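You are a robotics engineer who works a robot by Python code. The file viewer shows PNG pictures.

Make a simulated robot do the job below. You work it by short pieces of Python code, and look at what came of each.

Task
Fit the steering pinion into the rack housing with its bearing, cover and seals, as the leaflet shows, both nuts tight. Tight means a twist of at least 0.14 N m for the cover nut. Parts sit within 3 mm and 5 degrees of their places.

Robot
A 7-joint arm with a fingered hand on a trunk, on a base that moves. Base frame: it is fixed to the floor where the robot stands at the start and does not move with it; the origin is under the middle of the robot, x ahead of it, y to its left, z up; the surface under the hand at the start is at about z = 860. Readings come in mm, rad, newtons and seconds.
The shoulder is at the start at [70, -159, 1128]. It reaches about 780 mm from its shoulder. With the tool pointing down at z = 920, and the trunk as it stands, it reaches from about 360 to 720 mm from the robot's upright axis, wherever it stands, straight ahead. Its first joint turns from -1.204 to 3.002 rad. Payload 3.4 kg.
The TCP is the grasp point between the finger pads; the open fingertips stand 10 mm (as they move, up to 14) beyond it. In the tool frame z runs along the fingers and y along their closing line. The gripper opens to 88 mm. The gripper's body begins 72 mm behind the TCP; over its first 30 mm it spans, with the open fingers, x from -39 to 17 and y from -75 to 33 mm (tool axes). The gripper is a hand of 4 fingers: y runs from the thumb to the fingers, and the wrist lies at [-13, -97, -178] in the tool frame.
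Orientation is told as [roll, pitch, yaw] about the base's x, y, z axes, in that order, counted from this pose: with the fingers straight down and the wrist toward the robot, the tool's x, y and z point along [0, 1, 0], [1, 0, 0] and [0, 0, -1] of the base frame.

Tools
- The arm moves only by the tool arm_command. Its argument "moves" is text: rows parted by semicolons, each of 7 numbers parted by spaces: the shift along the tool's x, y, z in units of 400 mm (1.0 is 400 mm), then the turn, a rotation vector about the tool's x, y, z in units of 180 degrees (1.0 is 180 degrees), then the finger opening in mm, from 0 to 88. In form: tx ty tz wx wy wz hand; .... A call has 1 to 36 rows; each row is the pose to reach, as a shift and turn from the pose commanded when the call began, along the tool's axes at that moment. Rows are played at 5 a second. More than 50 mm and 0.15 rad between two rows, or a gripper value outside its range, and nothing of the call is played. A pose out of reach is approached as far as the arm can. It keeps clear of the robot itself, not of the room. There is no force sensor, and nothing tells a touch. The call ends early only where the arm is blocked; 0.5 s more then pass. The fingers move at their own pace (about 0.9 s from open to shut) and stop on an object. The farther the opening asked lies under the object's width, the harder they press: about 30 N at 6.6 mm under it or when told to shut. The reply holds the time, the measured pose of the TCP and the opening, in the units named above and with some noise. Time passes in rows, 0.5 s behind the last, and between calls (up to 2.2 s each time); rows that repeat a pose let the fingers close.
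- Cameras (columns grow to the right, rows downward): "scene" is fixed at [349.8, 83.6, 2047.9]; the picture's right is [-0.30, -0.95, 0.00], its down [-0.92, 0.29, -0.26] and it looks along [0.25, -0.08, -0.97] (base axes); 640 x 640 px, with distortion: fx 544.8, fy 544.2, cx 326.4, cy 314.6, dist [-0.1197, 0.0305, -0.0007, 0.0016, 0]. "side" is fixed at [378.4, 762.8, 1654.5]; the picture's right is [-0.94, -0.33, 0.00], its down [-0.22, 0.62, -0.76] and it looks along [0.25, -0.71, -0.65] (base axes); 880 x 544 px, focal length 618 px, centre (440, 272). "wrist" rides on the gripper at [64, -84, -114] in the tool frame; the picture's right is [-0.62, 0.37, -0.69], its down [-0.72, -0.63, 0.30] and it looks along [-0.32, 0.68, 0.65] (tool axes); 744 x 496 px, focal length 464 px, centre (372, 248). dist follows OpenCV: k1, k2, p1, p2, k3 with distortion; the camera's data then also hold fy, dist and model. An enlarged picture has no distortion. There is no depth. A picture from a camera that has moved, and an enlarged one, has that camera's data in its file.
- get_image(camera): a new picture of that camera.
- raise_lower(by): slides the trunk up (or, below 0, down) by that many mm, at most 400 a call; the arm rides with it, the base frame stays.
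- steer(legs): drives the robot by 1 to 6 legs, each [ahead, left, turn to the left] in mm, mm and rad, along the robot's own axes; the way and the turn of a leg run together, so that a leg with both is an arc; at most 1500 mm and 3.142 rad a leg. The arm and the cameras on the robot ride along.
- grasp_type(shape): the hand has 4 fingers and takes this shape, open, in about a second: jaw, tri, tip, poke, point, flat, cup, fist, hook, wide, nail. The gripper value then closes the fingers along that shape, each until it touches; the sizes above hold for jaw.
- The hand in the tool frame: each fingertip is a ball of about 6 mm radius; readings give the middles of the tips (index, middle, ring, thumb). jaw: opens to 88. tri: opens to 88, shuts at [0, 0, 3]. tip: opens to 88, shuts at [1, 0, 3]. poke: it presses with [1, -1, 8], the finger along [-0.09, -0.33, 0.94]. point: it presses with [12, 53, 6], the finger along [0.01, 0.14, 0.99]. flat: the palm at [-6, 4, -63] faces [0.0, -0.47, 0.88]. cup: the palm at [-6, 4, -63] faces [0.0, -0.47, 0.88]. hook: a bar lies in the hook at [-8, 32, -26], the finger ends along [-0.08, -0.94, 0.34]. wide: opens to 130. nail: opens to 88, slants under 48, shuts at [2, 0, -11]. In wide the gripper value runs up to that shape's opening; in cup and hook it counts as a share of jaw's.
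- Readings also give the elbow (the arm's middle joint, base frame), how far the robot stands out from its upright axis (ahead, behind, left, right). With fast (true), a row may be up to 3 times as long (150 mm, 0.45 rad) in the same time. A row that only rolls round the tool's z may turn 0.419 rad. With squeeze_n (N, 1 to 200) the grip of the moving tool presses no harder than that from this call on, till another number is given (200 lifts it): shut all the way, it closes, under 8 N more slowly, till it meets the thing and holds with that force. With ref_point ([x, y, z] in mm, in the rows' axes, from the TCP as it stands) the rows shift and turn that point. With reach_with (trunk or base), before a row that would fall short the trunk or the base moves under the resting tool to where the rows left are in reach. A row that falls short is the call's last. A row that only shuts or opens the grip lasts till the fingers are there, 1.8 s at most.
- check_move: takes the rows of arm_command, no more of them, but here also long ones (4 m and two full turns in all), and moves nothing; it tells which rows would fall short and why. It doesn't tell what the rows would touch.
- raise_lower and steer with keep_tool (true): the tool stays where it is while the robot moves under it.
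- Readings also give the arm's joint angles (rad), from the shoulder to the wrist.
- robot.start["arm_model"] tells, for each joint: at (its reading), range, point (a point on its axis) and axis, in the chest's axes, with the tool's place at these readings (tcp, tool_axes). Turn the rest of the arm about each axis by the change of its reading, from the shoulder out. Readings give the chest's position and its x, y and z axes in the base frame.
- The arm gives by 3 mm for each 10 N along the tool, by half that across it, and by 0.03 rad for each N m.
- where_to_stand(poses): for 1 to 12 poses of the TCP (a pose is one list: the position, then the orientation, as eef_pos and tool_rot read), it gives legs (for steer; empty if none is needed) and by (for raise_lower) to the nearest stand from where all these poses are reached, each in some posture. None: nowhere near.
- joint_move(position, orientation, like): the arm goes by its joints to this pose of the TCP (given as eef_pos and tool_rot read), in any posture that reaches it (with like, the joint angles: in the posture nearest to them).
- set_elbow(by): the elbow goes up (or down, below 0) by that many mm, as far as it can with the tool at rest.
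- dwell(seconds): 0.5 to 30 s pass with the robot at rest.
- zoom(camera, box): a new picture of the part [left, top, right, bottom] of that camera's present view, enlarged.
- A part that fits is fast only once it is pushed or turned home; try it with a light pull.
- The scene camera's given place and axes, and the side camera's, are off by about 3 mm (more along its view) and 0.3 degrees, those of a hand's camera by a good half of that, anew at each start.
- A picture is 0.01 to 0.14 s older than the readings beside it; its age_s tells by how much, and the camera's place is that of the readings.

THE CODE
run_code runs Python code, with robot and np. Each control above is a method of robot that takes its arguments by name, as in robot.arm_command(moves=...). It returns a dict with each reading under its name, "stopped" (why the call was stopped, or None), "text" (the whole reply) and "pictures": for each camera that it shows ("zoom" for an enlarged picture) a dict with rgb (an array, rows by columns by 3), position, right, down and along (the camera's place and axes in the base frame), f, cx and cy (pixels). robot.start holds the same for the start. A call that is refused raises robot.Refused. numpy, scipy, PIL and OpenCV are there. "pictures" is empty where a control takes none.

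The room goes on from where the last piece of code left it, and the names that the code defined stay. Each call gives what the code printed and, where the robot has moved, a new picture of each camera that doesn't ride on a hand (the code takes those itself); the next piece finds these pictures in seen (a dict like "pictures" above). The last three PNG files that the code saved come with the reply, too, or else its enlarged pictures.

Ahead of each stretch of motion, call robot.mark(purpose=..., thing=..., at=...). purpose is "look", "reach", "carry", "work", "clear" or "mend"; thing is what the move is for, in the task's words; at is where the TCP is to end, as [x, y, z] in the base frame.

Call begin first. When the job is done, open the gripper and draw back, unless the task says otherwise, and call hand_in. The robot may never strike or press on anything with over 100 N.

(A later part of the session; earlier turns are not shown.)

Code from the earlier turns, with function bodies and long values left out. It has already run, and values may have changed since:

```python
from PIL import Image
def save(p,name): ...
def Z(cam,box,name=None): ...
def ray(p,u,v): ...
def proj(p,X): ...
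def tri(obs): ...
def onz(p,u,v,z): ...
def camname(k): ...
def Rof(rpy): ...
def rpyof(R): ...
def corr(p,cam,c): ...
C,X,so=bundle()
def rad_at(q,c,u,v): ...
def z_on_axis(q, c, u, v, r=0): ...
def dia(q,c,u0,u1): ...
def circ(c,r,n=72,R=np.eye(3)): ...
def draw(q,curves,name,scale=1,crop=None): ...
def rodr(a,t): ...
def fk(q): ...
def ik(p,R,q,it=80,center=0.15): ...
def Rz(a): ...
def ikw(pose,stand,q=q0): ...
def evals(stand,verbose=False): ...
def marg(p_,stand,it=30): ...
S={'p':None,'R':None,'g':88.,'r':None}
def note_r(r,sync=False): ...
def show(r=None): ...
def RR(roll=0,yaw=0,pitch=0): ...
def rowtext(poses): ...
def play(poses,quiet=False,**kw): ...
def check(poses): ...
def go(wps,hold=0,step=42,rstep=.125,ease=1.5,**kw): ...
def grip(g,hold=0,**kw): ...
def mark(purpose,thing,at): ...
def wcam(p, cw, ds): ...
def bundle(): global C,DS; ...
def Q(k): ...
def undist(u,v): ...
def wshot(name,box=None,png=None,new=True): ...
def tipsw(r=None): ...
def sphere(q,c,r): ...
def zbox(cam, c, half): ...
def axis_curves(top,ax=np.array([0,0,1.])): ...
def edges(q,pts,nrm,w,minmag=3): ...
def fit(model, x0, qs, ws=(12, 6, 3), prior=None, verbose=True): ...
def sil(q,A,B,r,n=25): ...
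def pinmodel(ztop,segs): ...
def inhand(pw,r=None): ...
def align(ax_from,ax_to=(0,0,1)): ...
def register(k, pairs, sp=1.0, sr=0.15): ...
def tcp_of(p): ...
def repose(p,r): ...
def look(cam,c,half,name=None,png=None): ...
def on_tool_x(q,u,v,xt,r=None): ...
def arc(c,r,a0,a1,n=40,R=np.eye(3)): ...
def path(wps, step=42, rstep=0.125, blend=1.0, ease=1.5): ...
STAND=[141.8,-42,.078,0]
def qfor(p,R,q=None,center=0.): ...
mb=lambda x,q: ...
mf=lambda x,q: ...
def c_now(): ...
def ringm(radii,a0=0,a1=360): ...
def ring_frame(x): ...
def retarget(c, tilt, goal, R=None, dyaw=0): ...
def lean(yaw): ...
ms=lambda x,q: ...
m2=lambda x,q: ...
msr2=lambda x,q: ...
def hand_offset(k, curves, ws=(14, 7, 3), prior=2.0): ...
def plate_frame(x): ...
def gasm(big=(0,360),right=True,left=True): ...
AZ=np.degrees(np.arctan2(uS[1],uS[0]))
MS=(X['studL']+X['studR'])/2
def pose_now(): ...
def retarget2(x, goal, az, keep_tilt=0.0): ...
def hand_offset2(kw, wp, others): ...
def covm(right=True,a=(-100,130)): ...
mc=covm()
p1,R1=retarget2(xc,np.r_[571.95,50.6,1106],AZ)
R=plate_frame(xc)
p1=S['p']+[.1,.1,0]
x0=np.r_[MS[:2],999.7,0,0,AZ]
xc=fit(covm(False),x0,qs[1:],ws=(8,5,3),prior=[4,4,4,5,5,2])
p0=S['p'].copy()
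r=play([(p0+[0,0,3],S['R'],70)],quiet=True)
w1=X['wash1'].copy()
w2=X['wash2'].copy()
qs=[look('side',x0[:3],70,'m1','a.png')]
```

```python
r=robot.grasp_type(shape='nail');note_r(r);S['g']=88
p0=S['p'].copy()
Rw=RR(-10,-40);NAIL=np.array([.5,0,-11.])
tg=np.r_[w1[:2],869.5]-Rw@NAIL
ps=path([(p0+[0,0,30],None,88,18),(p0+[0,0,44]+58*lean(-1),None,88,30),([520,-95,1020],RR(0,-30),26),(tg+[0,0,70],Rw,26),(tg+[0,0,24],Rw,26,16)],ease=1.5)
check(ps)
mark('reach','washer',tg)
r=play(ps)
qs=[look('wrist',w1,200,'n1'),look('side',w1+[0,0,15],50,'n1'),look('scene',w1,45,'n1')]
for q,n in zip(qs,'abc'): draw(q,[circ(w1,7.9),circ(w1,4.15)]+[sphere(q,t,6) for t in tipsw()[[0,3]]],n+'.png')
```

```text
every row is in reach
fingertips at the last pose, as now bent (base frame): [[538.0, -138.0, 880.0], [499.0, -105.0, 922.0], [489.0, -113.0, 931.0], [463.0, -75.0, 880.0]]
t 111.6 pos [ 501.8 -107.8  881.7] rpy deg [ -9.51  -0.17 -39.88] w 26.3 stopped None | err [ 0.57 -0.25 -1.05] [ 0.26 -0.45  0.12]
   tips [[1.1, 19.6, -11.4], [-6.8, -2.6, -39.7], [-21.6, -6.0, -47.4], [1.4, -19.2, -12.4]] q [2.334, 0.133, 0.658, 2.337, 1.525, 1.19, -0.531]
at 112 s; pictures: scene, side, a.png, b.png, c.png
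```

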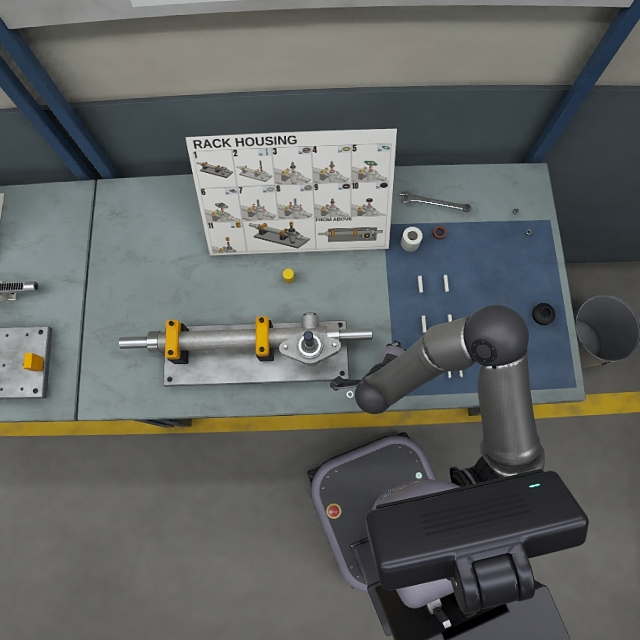

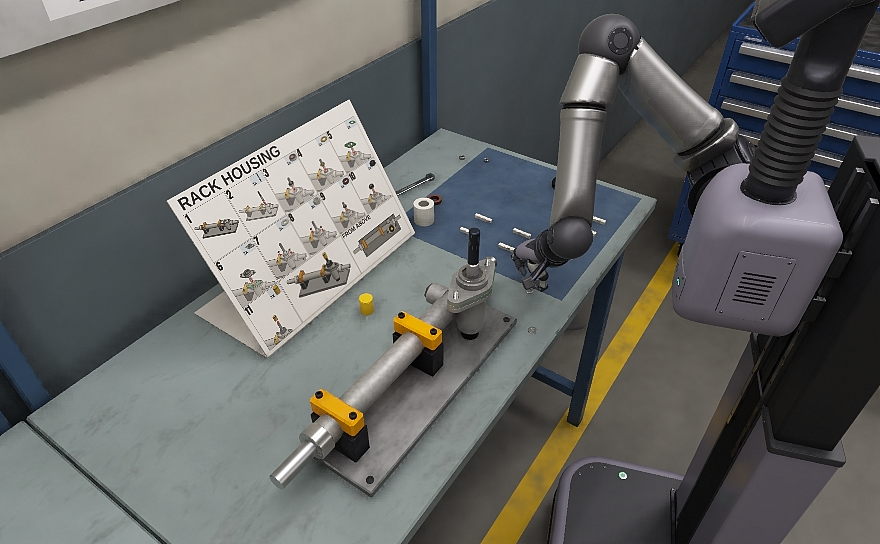

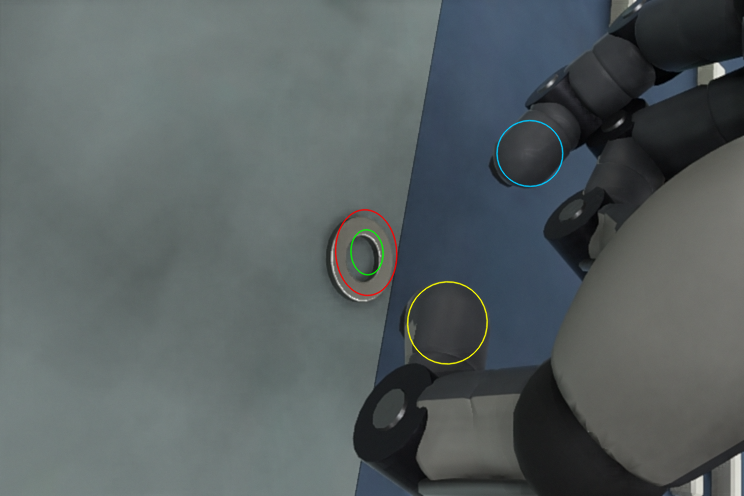

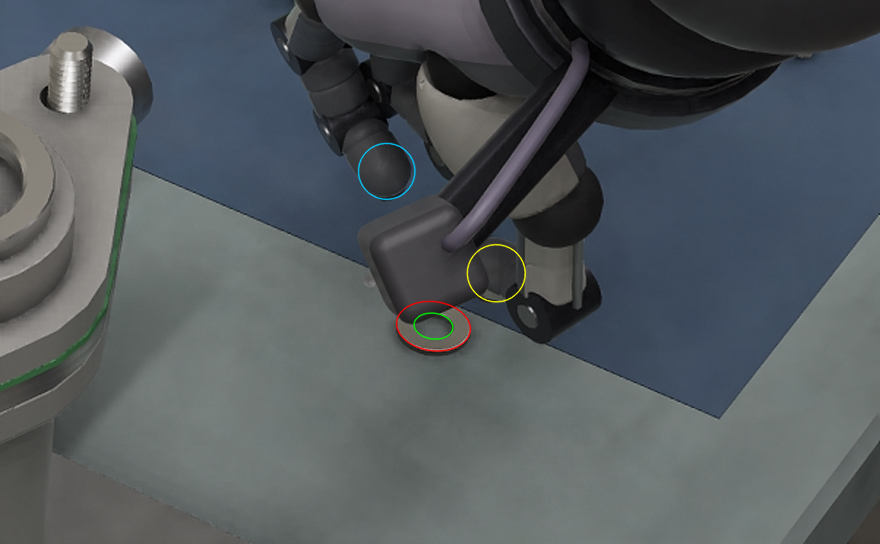

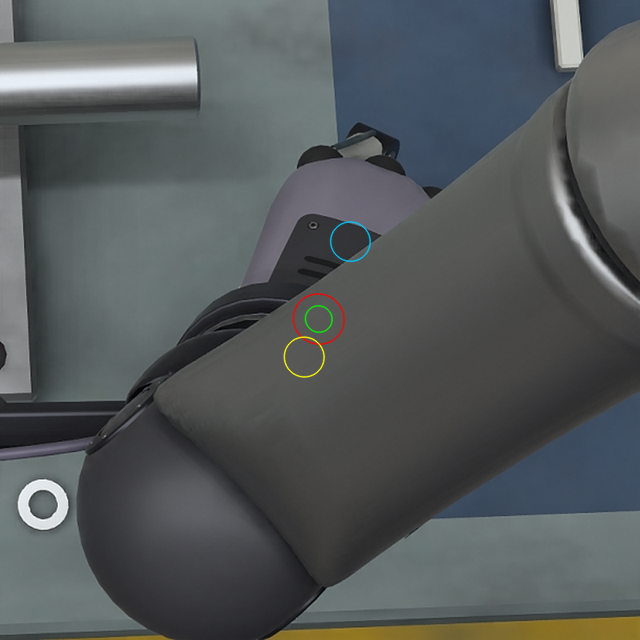

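```python
def washm(z,a=(0,360)): return lambda x,q:[arc([x[0],x[1],z],7.75,a[0],a[1],40),arc([x[0],x[1],z],4.2,a[0],a[1],40)]
ZO=1.3   # the hand stands about this much higher than it reads
q=Q('n1_wrist');mw=washm(w1[2]-ZO,(170,370));x=fit(mw,w1[:2],[q],ws=(10,5,3));app=np.array([x[0],x[1],w1[2]-ZO])
xh=-lean(-40)
mid=tipsw()[[0,3]].mean(0);goal=app+1.0*xh;goal[2]=861.8-ZO+6.8;d=goal-mid;print(app-w1,d)
r=go([(S['p']+d+[0,0,8],None,None,10),(S['p']+d,None,None,4)],ease=1)
qs=[look('wrist',w1,130,'n2'),look('side',w1+[0,0,5],50,'n2')]
x=fit(mw,app[:2],qs[:1],ws=(12,6,3));draw(qs[0],mw(x,0)+[sphere(qs[0],t,6) for t in tipsw()[[0,3]]],'a.png');draw(qs[1],[sphere(qs[1],t,6) for t in tipsw()[[0,3]]],'b.png')
print(tipsw()[[0,3]], Rz(np.radians(-40)).T@(tipsw()[[0,3]].mean(0)-[x[0],x[1],861.8]))
```

```text
fit [ 501.59 -105.94] median px 0.04 inl [(79, 80)]
[-1.19 -0.24 -1.3 ] [ -1.75   0.27 -25.93]
t 112.9 pos [ 499.6 -107.9  856.3] rpy deg [ -9.63  -0.23 -39.99] w 26.2 stopped None | err [ 0.12 -0.62 -0.52] [ 0.14 -0.42  0.01]
   tips [[1.1, 19.6, -11.4], [-6.8, -2.6, -39.7], [-21.6, -6.0, -47.4], [1.4, -19.2, -12.4]] q [2.253, 0.086, 0.623, 2.316, 1.459, 1.173, -0.452]
fit [ 502.16 -106.14] median px 0.49 inl [(74, 80)]
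[[ 516.5  -118.18  867.43]
 [ 487.07  -92.88  868.21]] [-0.68  0.22  6.02]
at 113 s; pictures: scene, side, a.png, b.png
```

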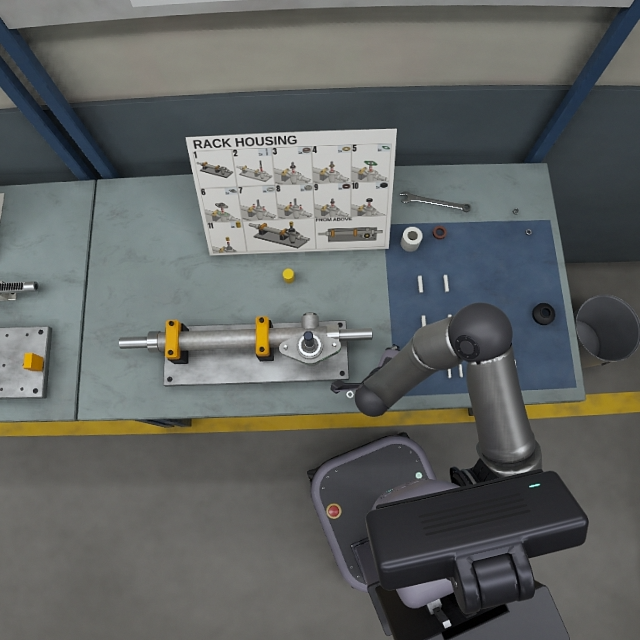

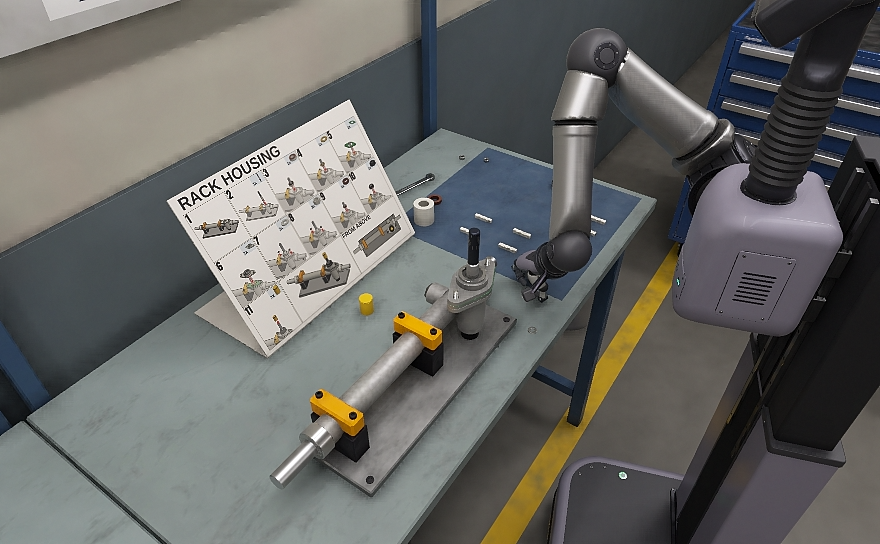

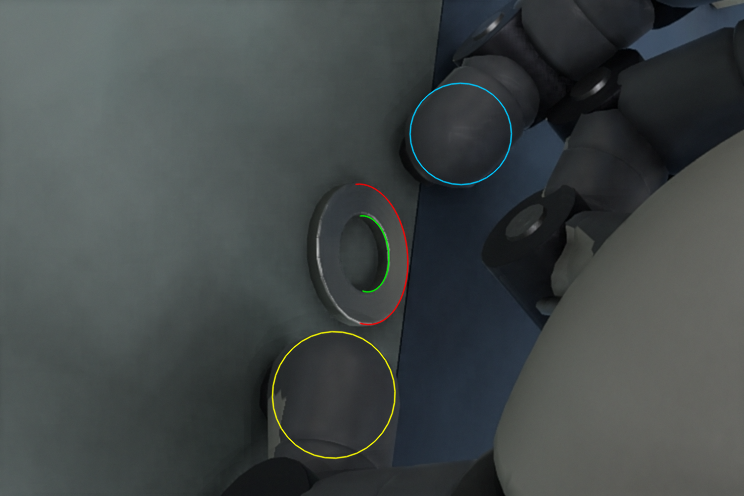

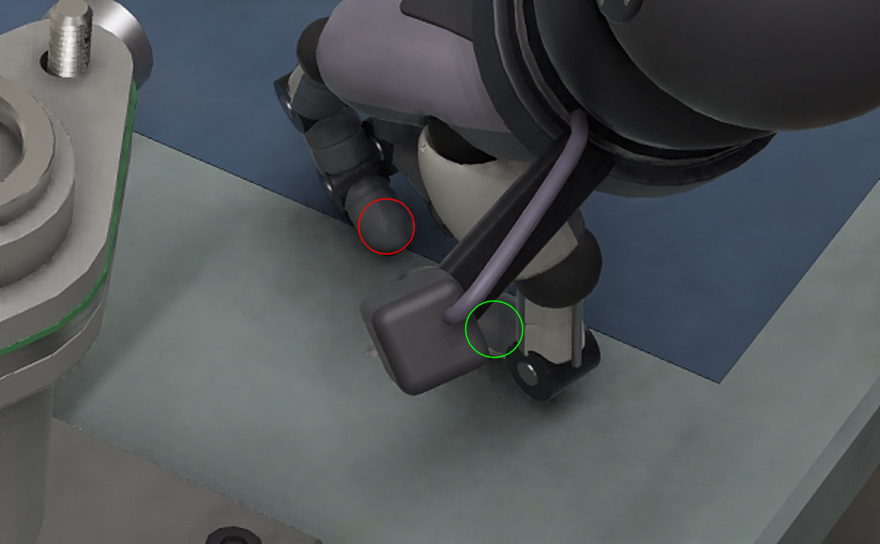

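```python
p1=S['p']+.6*xh+[.4,-.3,-2.2]
r=play([(p1,S['R'],26),(p1,S['R'],0)],squeeze_n=5)
qs=[look('wrist',w1,130,'n3','a.png')]
```

```text
t 114.4 pos [ 501.6 -107.3  855.6] rpy deg [ -9.85  -0.23 -39.99] w 13.5 stopped None | err [ 1.33 -0.18  0.98] [-0.04 -0.27  0.01]
   tips [[2.3, 11.2, -12.1], [-7.9, -3.4, -40.2], [-20.3, -6.3, -47.3], [2.5, -13.9, -11.8]] q [2.248, 0.084, 0.621, 2.306, 1.461, 1.173, -0.461]
at 114 s; pictures: scene, side, a.png
```

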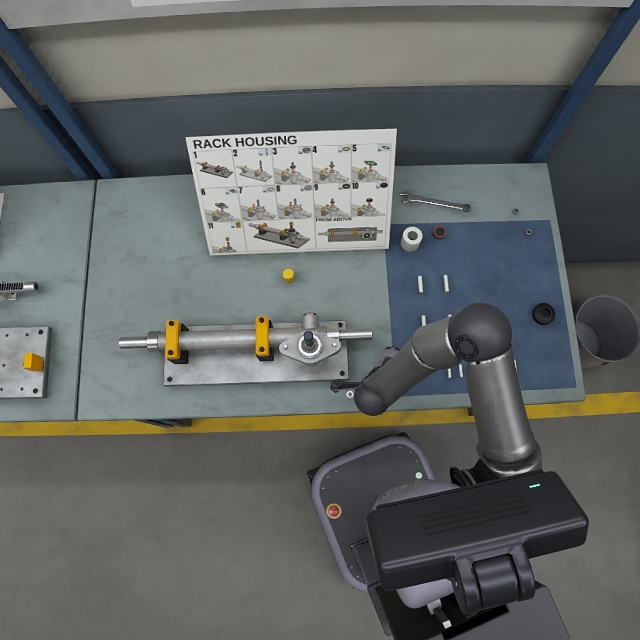

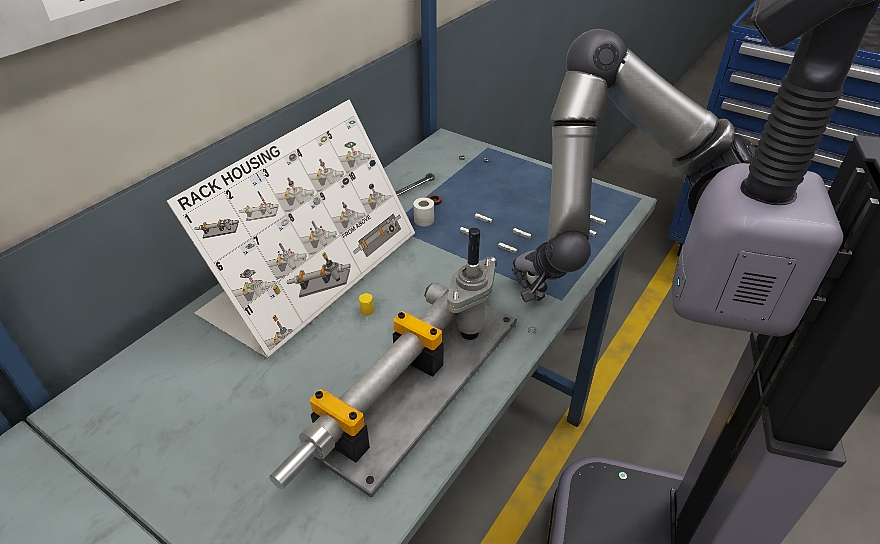

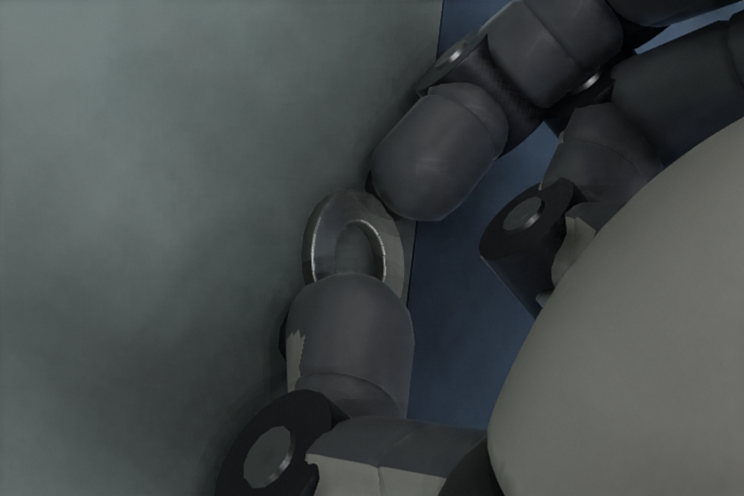

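```python
PART=np.array([2.3,-1.2,-5.5])
mark('carry','washer',X['studL']+[0,0,-12])
p0=S['p'].copy()
r=play([(p0+[0,0,z],S['R'],0) for z in (4,12,20,28,36)])
c=c_now()
qs=[look('wrist',c,130,'n4','a.png'),look('side',c,50,'n4','b.png')]
```

```text
t 116.0 pos [ 499.8 -108.3  889.3] rpy deg [-10.08   0.   -39.99] w 10.1 stopped None | err [-0.47 -1.18 -1.32] [-0.06  0.05  0.01]
   tips [[3.0, 9.9, -10.0], [-6.6, -2.2, -48.4], [-20.8, -4.1, -53.8], [2.1, -12.3, -10.9]] q [2.354, 0.143, 0.67, 2.342, 1.553, 1.201, -0.559]
at 116 s; pictures: scene, side, a.png, b.png
```

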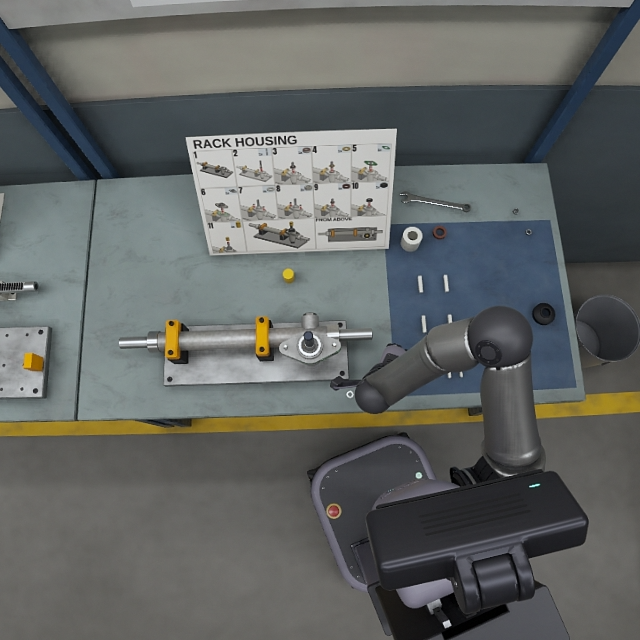

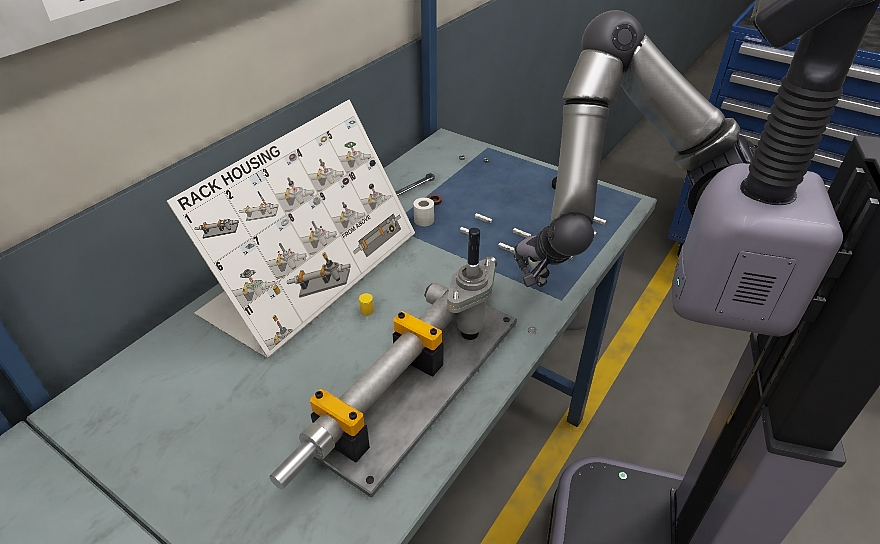

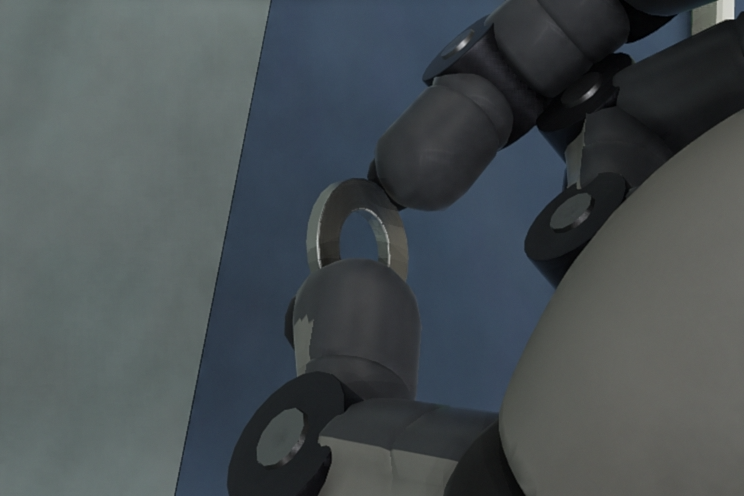

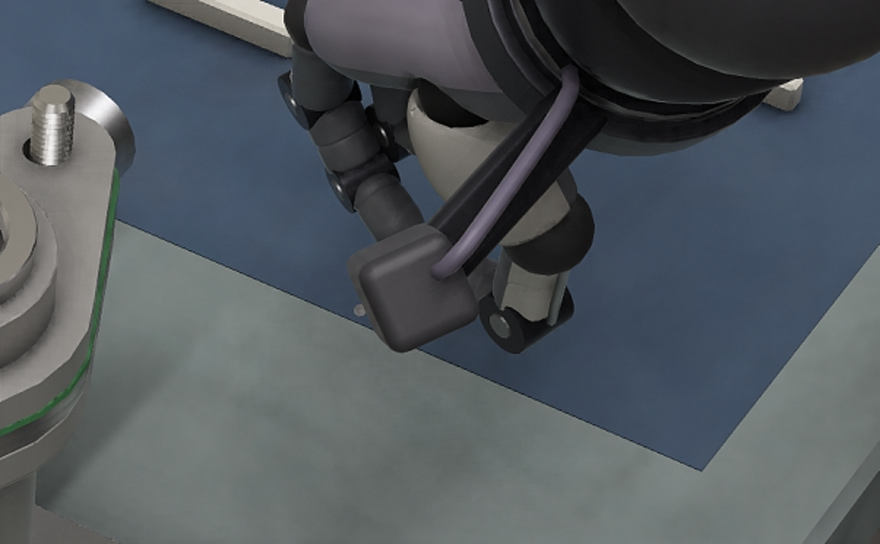

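```python
SL,SR=X['studL'].copy(),X['studR'].copy()
Rh=RR(-10,8);h=SL+[0,0,8]-Rh@PART
ps=path([([500,-90,1030],RR(-10,-28),None),([535,15,1125],RR(-10,-5),None),(h+[0,8,105],Rh,None),(h+[0,2,25],Rh,None,26),(h,Rh,None,10)],step=42,ease=1.6)
check(ps);r=play(ps)
c=c_now()
qs=[look('wrist',c,130,'n5'),look('side',c,45,'n5'),look('scene',c,45,'n5','c.png')]
for q,n in zip(qs[:2],'ab'): draw(q,[circ(c,7.9),SL],n+'.png')
```

```text
every row is in reach
fingertips at the last pose, as now bent (base frame): [[596.0, 99.0, 1024.0], [584.0, 95.0, 1063.0], [584.0, 82.0, 1072.0], [573.0, 95.0, 1025.0]]
t 120.2 pos [ 586.2   94.1 1013.3] rpy deg [-9.91 -0.06  8.08] w 0.0 stopped None | err [-0.61  0.83 -2.43] [ 0.09 -0.04  0.08]
   tips [[4.2, 3.1, -10.2], [-6.7, -2.1, -47.3], [-20.8, -4.1, -53.8], [1.7, -4.7, -12.1]] q [2.388, 0.021, 1.033, 1.813, 1.623, 1.115, -1.564]
at 120 s; pictures: scene, side, c.png, a.png, b.png
```

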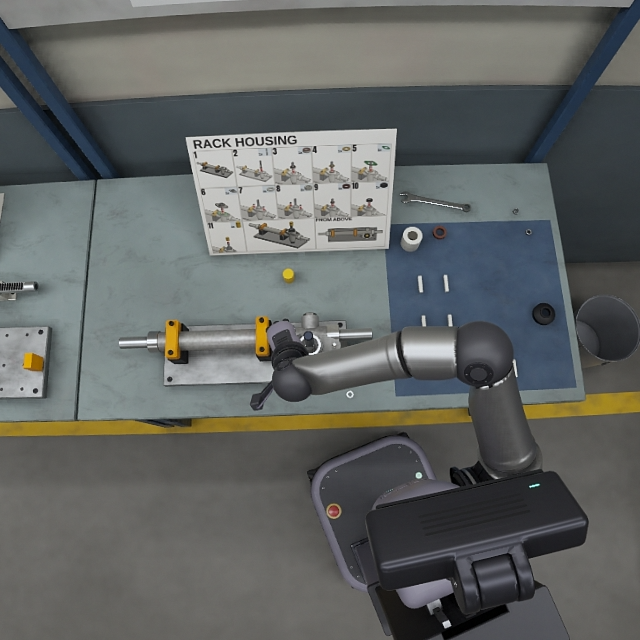

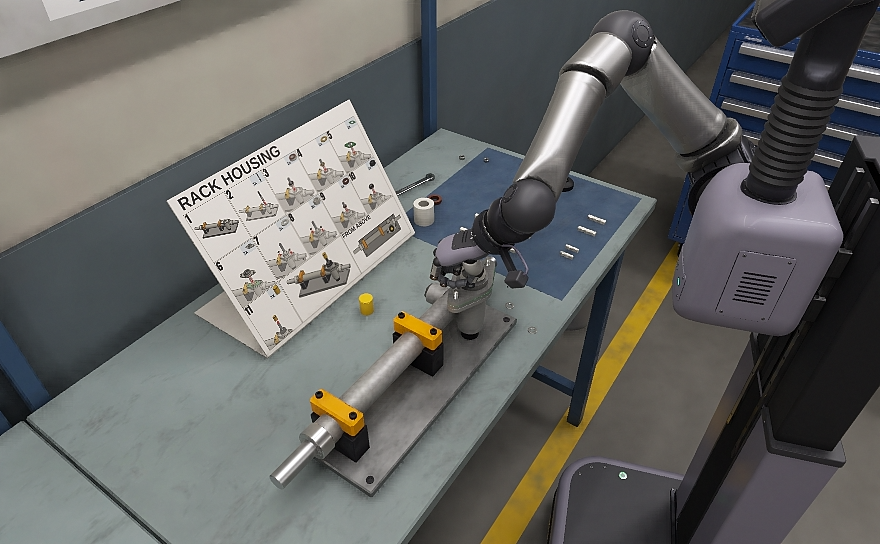

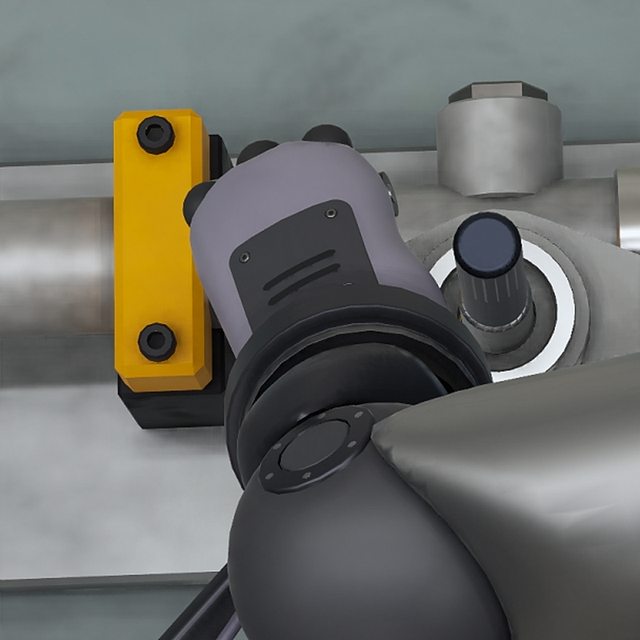

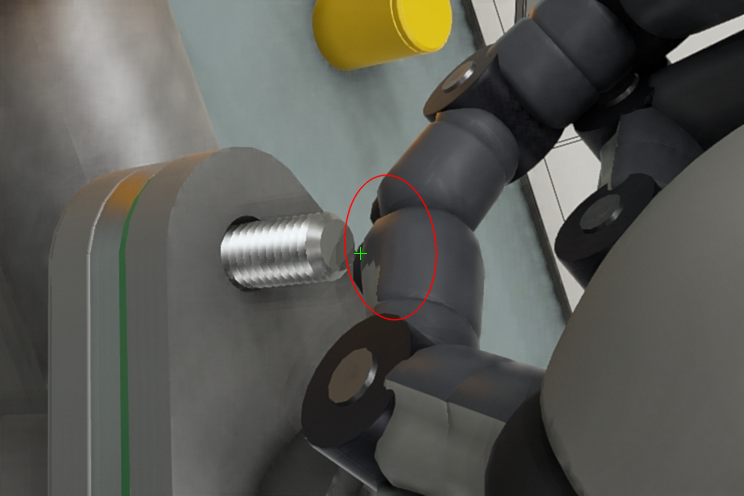

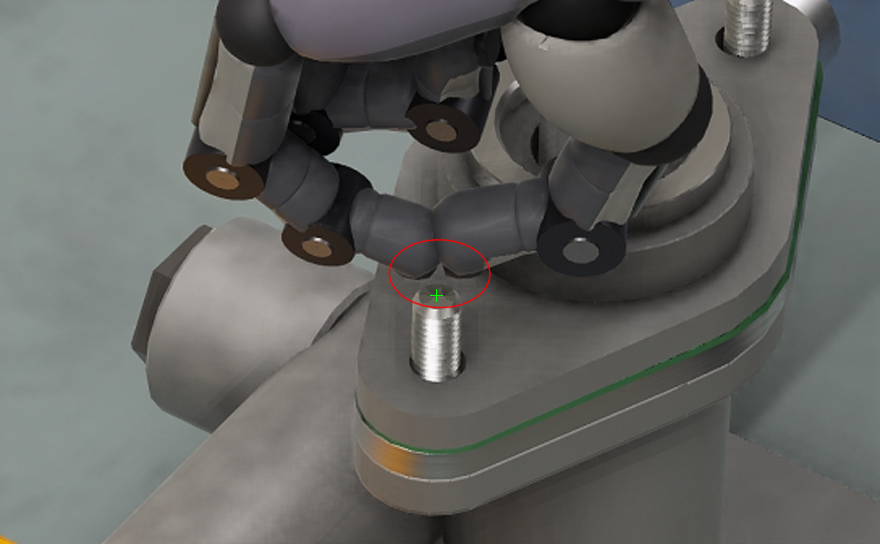

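```python
sd=corr(seen['side'],0,C['side']);w1=onz(sd,510,305,863.4);print(w1)
qs=[look('side',w1,60,'o1','a.png'),look('scene',w1,60,'o1','b.png')]
```

```text
[526.99 -54.34 863.4 ]
at 120 s; pictures: a.png, b.png
```

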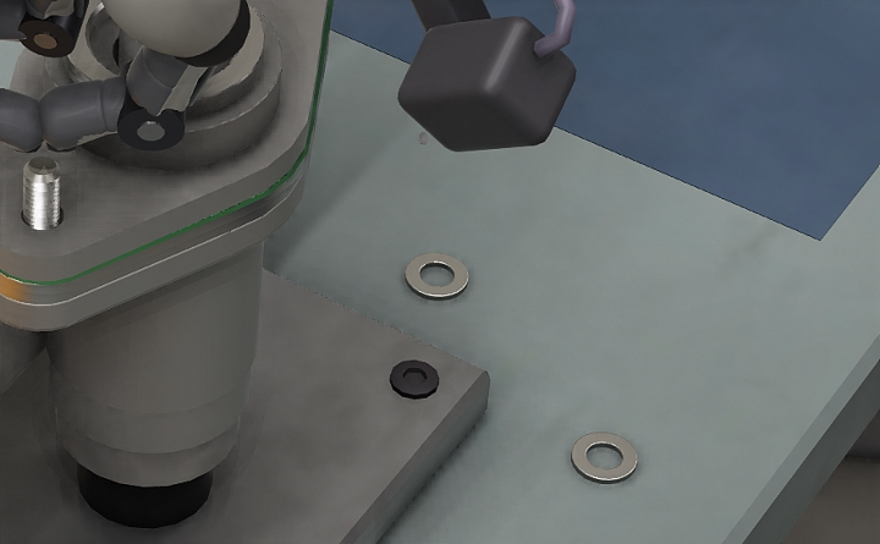

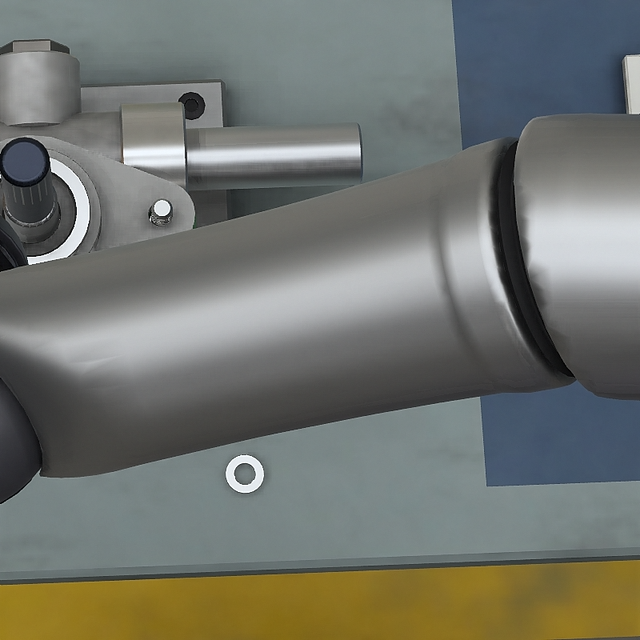

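```python
x=fit(washm(863.4),onz(qs[0],437,274,863.4)[:2],qs[:1],ws=(5,3));w1=np.r_[x,863.4]
U=np.array([np.cos(np.radians(AZ)),np.sin(np.radians(AZ)),0]);N=np.array([U[1],-U[0],0])
print('rack end',tri([(Q('o1_scene'),361,152),(Q('h_side'),522,128)]),'w1 u,n',w1@U,w1@N,'axis',MS@U,MS@N)
Rw=RR(0,-35);NAIL=np.array([1.3,0,-11.5])
tg=np.r_[w2[:2],869.]-Rw@NAIL
p0=S['p'].copy()
ps=path([(p0+[0,0,14]+3*U-10*N,None,26,14),(p0+[0,0,18]+8*U-95*N,RR(-8,-5),26),(tg+[0,20,110],Rw,26),(tg+[0,0,60],Rw,26),(tg+[0,0,22],Rw,26,16)],ease=1.5)
check(ps)
mark('reach','washer',tg)
r=play(ps)
qs=[look('wrist',w2,160,'p1'),look('side',w2+[0,0,15],50,'p1')]
for q,n in zip(qs,'abc'): draw(q,[circ(w2,7.9),circ(w2,4.15)]+[sphere(q,t,6) for t in tipsw()[[0,3]]],n+'.png')
```

```text
fit [527.4  -53.06] median px 0.46 inl [(80, 80)]
rack end (array([575.12, -84.83, 928.39]), [0.08, 0.08]) w1 u,n 86.88967092454692 522.8926658845522 axis 198.4302533915226 539.547517032146
every row is in reach
fingertips at the last pose, as now bent (base frame): [[478.0, -5.0, 888.0], [467.0, -12.0, 925.0], [458.0, -22.0, 932.0], [470.0, -2.0, 890.0]]
t 123.2 pos [474.3  -7.  878.8] rpy deg [  0.     0.   -35.12] w 26.3 stopped None | err [ 1.39  0.   -0.7 ] [ 0.    0.   -0.12]
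   tips [[0.7, 18.4, -10.4], [-6.9, -3.3, -38.9], [-20.9, -5.8, -46.3], [2.6, -20.7, -10.6]] q [2.388, -0.188, 0.838, 2.279, 1.595, 1.072, -0.281]
at 123 s; pictures: scene, side, a.png, b.png
```

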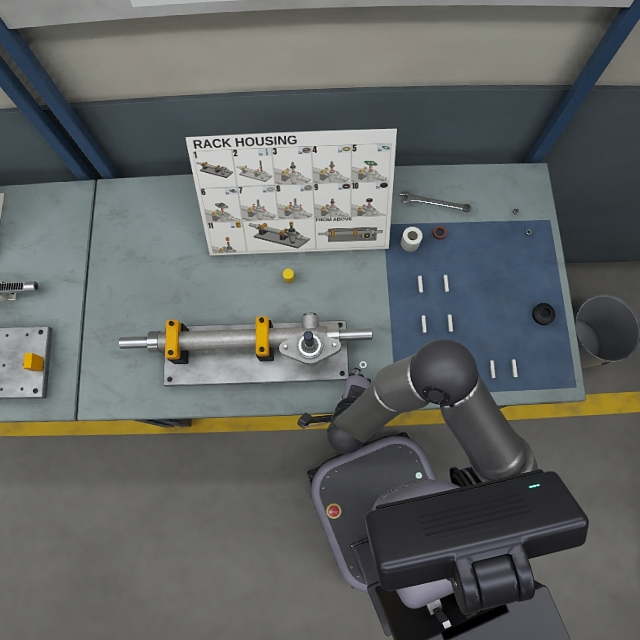

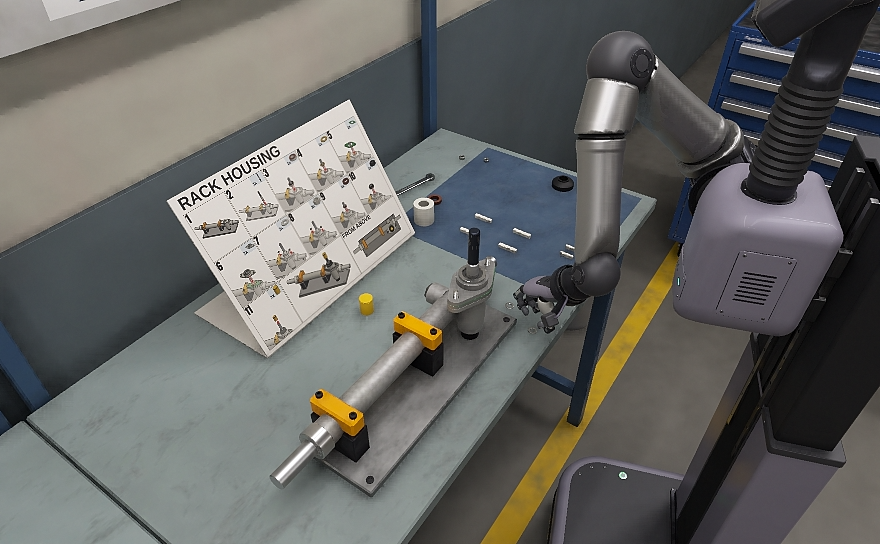

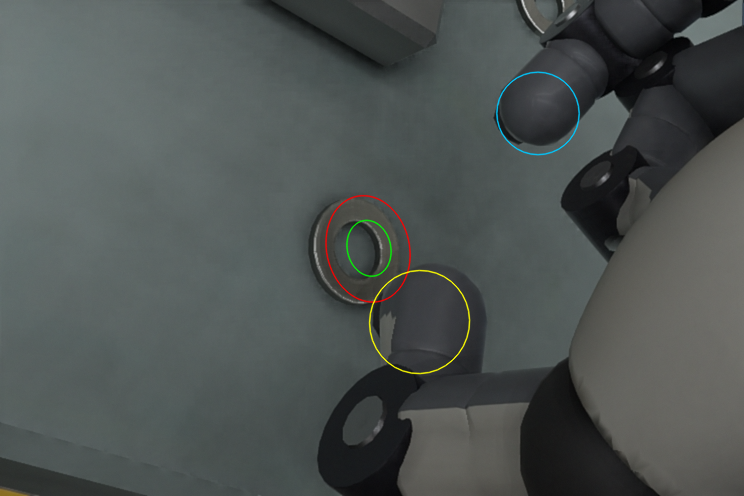

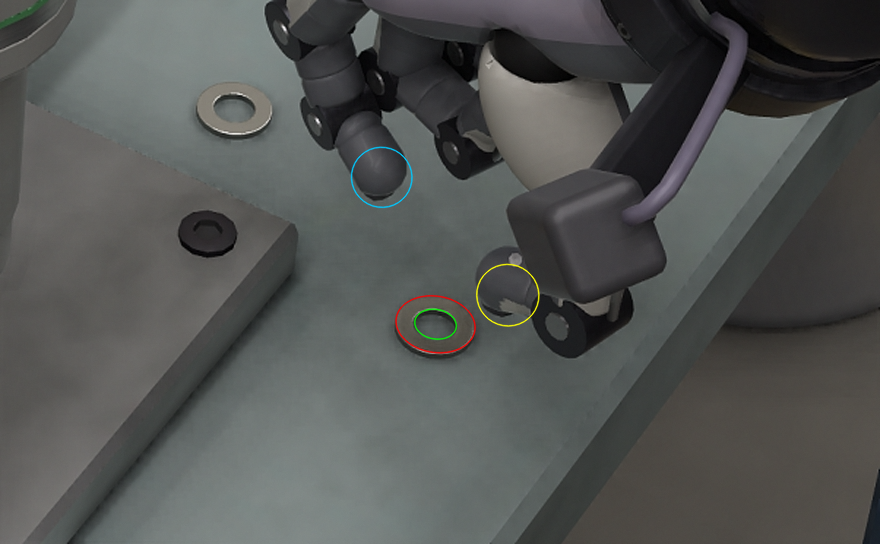

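```python
def tool_on_z(k,u,v,zt,r=None):
    r=r or S['r'];R=Rof(r['tool_rot']);o,d=ray(Q(k),u,v);o=R.T@(o-r['eef_pos']);d=R.T@d;return o+d*(zt-o[2])/d[2]
print('index',tool_on_z('p1_wrist',540,106,-11.3),'thumb',tool_on_z('p1_wrist',431,315,-11.3))
ZO=1.8
q=Q('p1_wrist');mw=washm(w2[2]-ZO,(200,400));x=fit(mw,w2[:2],[q],ws=(12,6,3));app=np.array([x[0],x[1],w2[2]-ZO])
Rt=Rof(S['r']['tool_rot']);NAIL=np.array([1.5,-.5,-11.3]);mid=np.array(S['r']['eef_pos'])+Rt@NAIL
goal=app.copy();goal[2]=861.8-ZO+6.6;d=goal-mid;print(app-w2,d)
r=go([(S['p']+d+[0,0,7],None,None,10),(S['p']+d,None,None,4)],ease=1)
qs=[look('wrist',w2,130,'p2'),look('side',w2+[0,0,5],50,'p2','b.png')]
x=fit(mw,app[:2],qs[:1],ws=(12,6,3));draw(qs[0],mw(x,0),'a.png')
print('washer in tool',inhand([x[0],x[1],w2[2]-ZO]))
```

```text
index [  1.5  18.8 -11.3] thumb [  2.02 -19.4  -11.3 ]
fit [473.69  -5.3 ] median px 0.42 inl [(79, 80)]
[ 0.03  0.64 -1.8 ] [ -1.07   0.19 -23.5 ]
t 124.6 pos [472.1  -7.6 855.3] rpy deg [  0.06  -0.23 -35.01] w 26.5 stopped None | err [ 0.25 -0.78 -0.7 ] [-0.08 -0.22 -0.01]
   tips [[0.7, 18.4, -10.4], [-6.9, -3.3, -38.9], [-20.9, -5.8, -46.3], [2.6, -20.7, -10.6]] q [2.285, -0.206, 0.81, 2.257, 1.511, 1.108, -0.215]
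fit [472.95  -5.8 ] median px 0.47 inl [(78, 80)]
washer in tool [ 1.97 -0.31 -6.26]
at 125 s; pictures: scene, side, b.png, a.png
```

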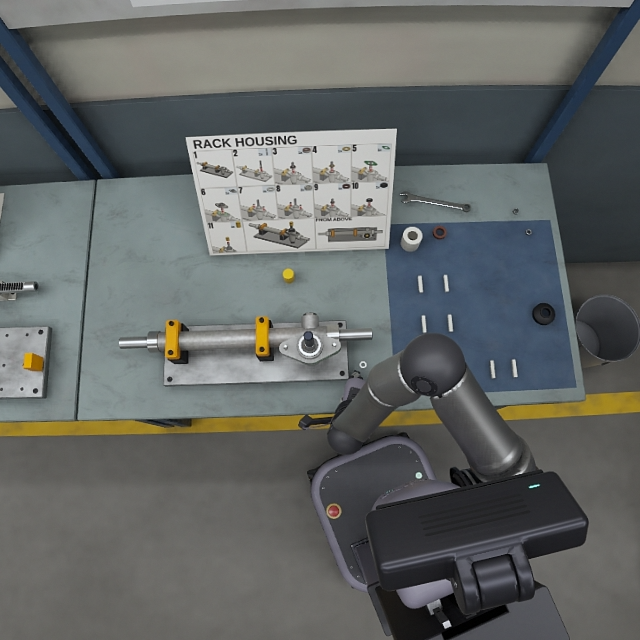

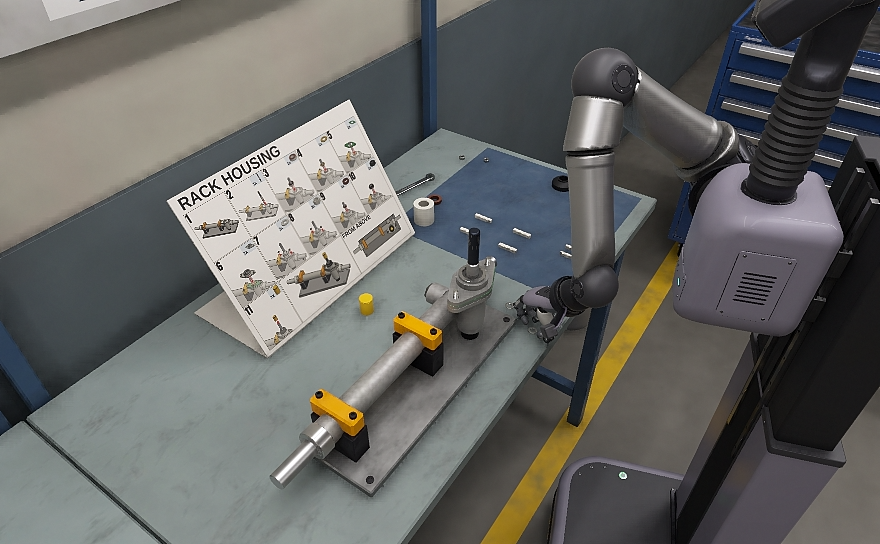

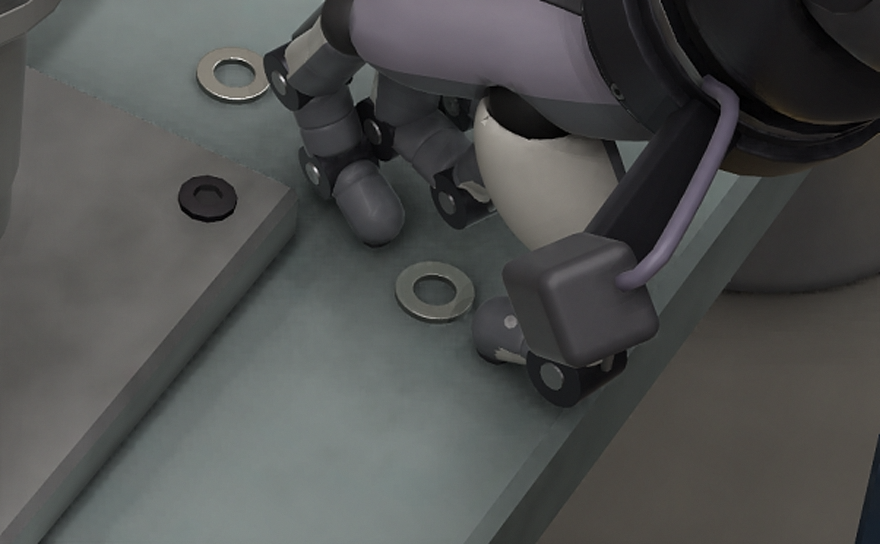

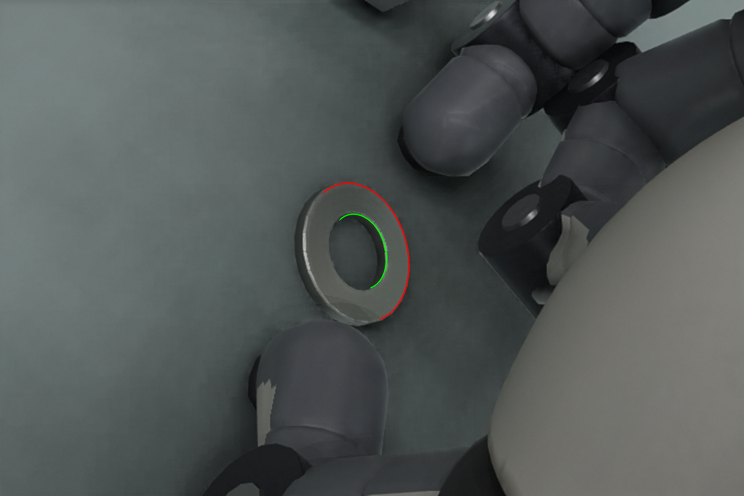

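```python
p1=S['p']+[0,0,-1.3]
r=play([(p1,S['R'],26),(p1,S['R'],0)],squeeze_n=5)
look('wrist',w2,110,'p3','a.png')
mark('carry','washer',X['studL']+[0,0,-12])
r=play([(p1+[0,0,z],S['R'],0) for z in (4,12,20)])
PART=np.array([2.3,-1.2,-5.0]);c=c_now()
qs=[look('wrist',c,110,'p4','b.png'),look('side',c,40,'p4','c.png')]
```

```text
t 125.5 pos [472.8  -6.5 854.8] rpy deg [  0.23  -0.34 -35.12] w 13.4 stopped None | err [0.95 0.32 0.1 ] [-0.01 -0.41 -0.12]
   tips [[3.1, 10.2, -11.1], [-6.9, -3.3, -38.9], [-20.9, -5.8, -46.3], [2.3, -14.3, -12.3]] q [2.262, -0.185, 0.817, 2.255, 1.497, 1.136, -0.215]
t 126.7 pos [472.1  -6.7 874.3] rpy deg [  0.06   0.06 -35.01] w 9.0 stopped None | err [ 0.25  0.12 -0.4 ] [ 0.08  0.01 -0.01]
   tips [[3.0, 8.2, -9.0], [-6.5, -2.4, -46.8], [-20.7, -5.6, -52.3], [2.0, -14.4, -11.0]] q [2.309, -0.143, 0.859, 2.276, 1.545, 1.154, -0.267]
at 127 s; pictures: scene, side, a.png, b.png, c.png
```

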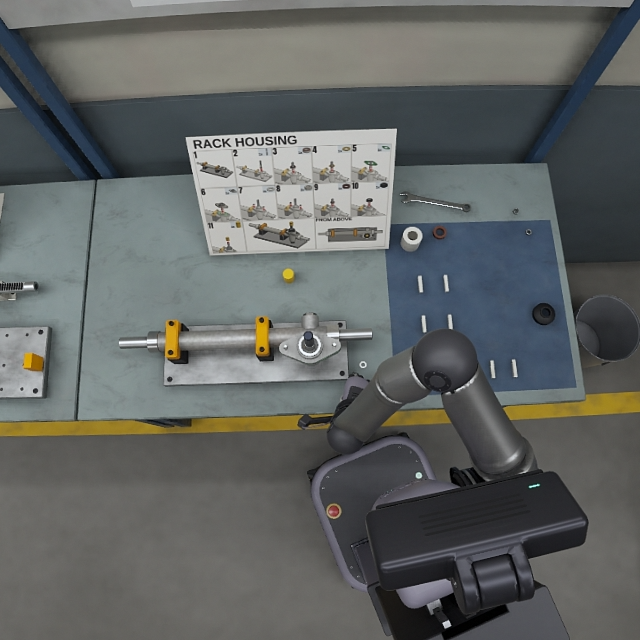

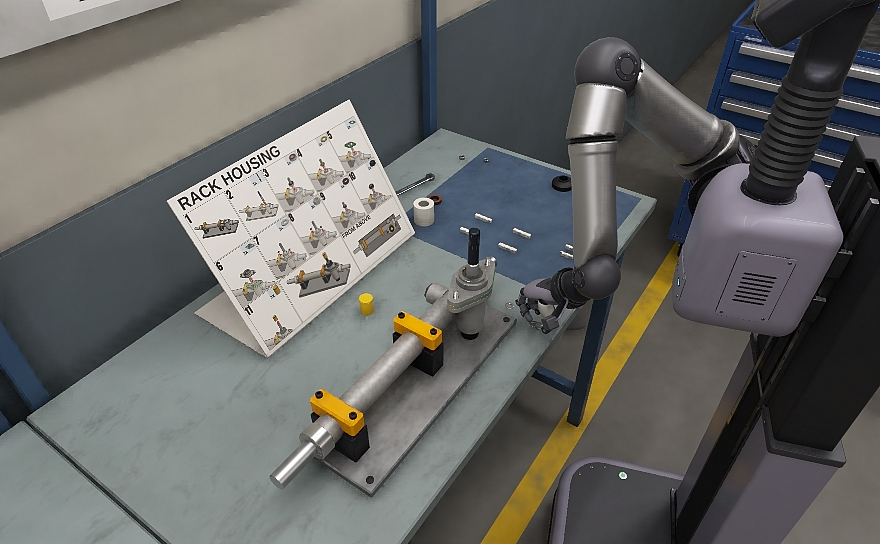

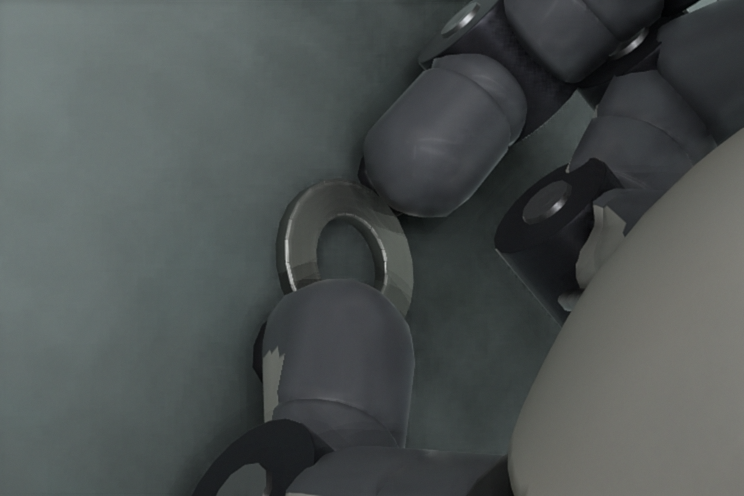

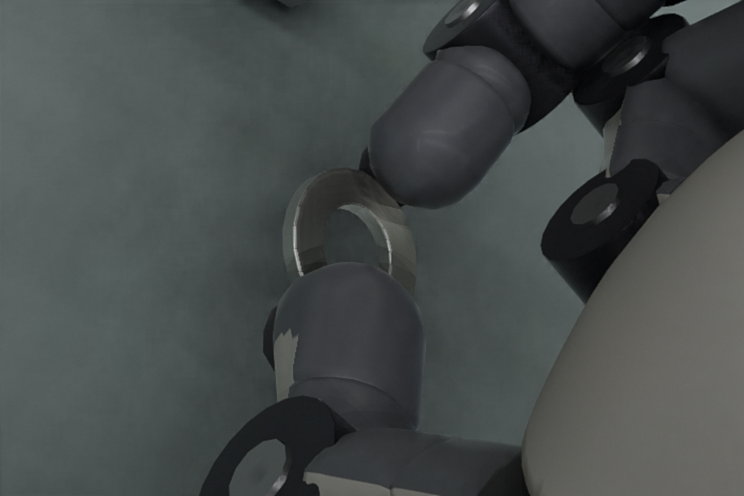

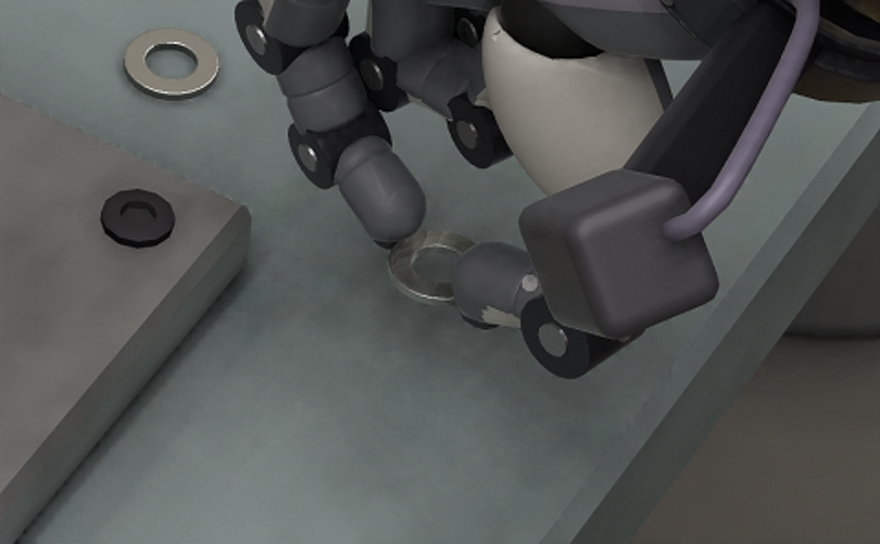

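```python
box=zbox('wrist',c,60)
A=Z('wrist',box)['rgb']
r=robot.dwell(seconds=2);note_r(r);show(r)
Bq=Z('wrist',box)['rgb']
g=lambda im:np.clip(im.astype(float)*2.0,0,255).astype(np.uint8)
Image.fromarray(np.vstack([g(A),g(Bq)])).save('a.png')
```

```text
t 128.7 pos [471.7  -6.7 874. ] rpy deg [  0.06   0.06 -35.01] w 9.3 stopped None | err [-0.15  0.12 -0.7 ] [ 0.08  0.01 -0.01]
   tips [[3.0, 8.2, -9.0], [-7.1, -2.2, -46.8], [-20.6, -3.7, -53.9], [2.0, -14.4, -11.0]] q [2.309, -0.143, 0.859, 2.278, 1.545, 1.154, -0.264]
at 129 s; pictures: scene, side, a.png
```

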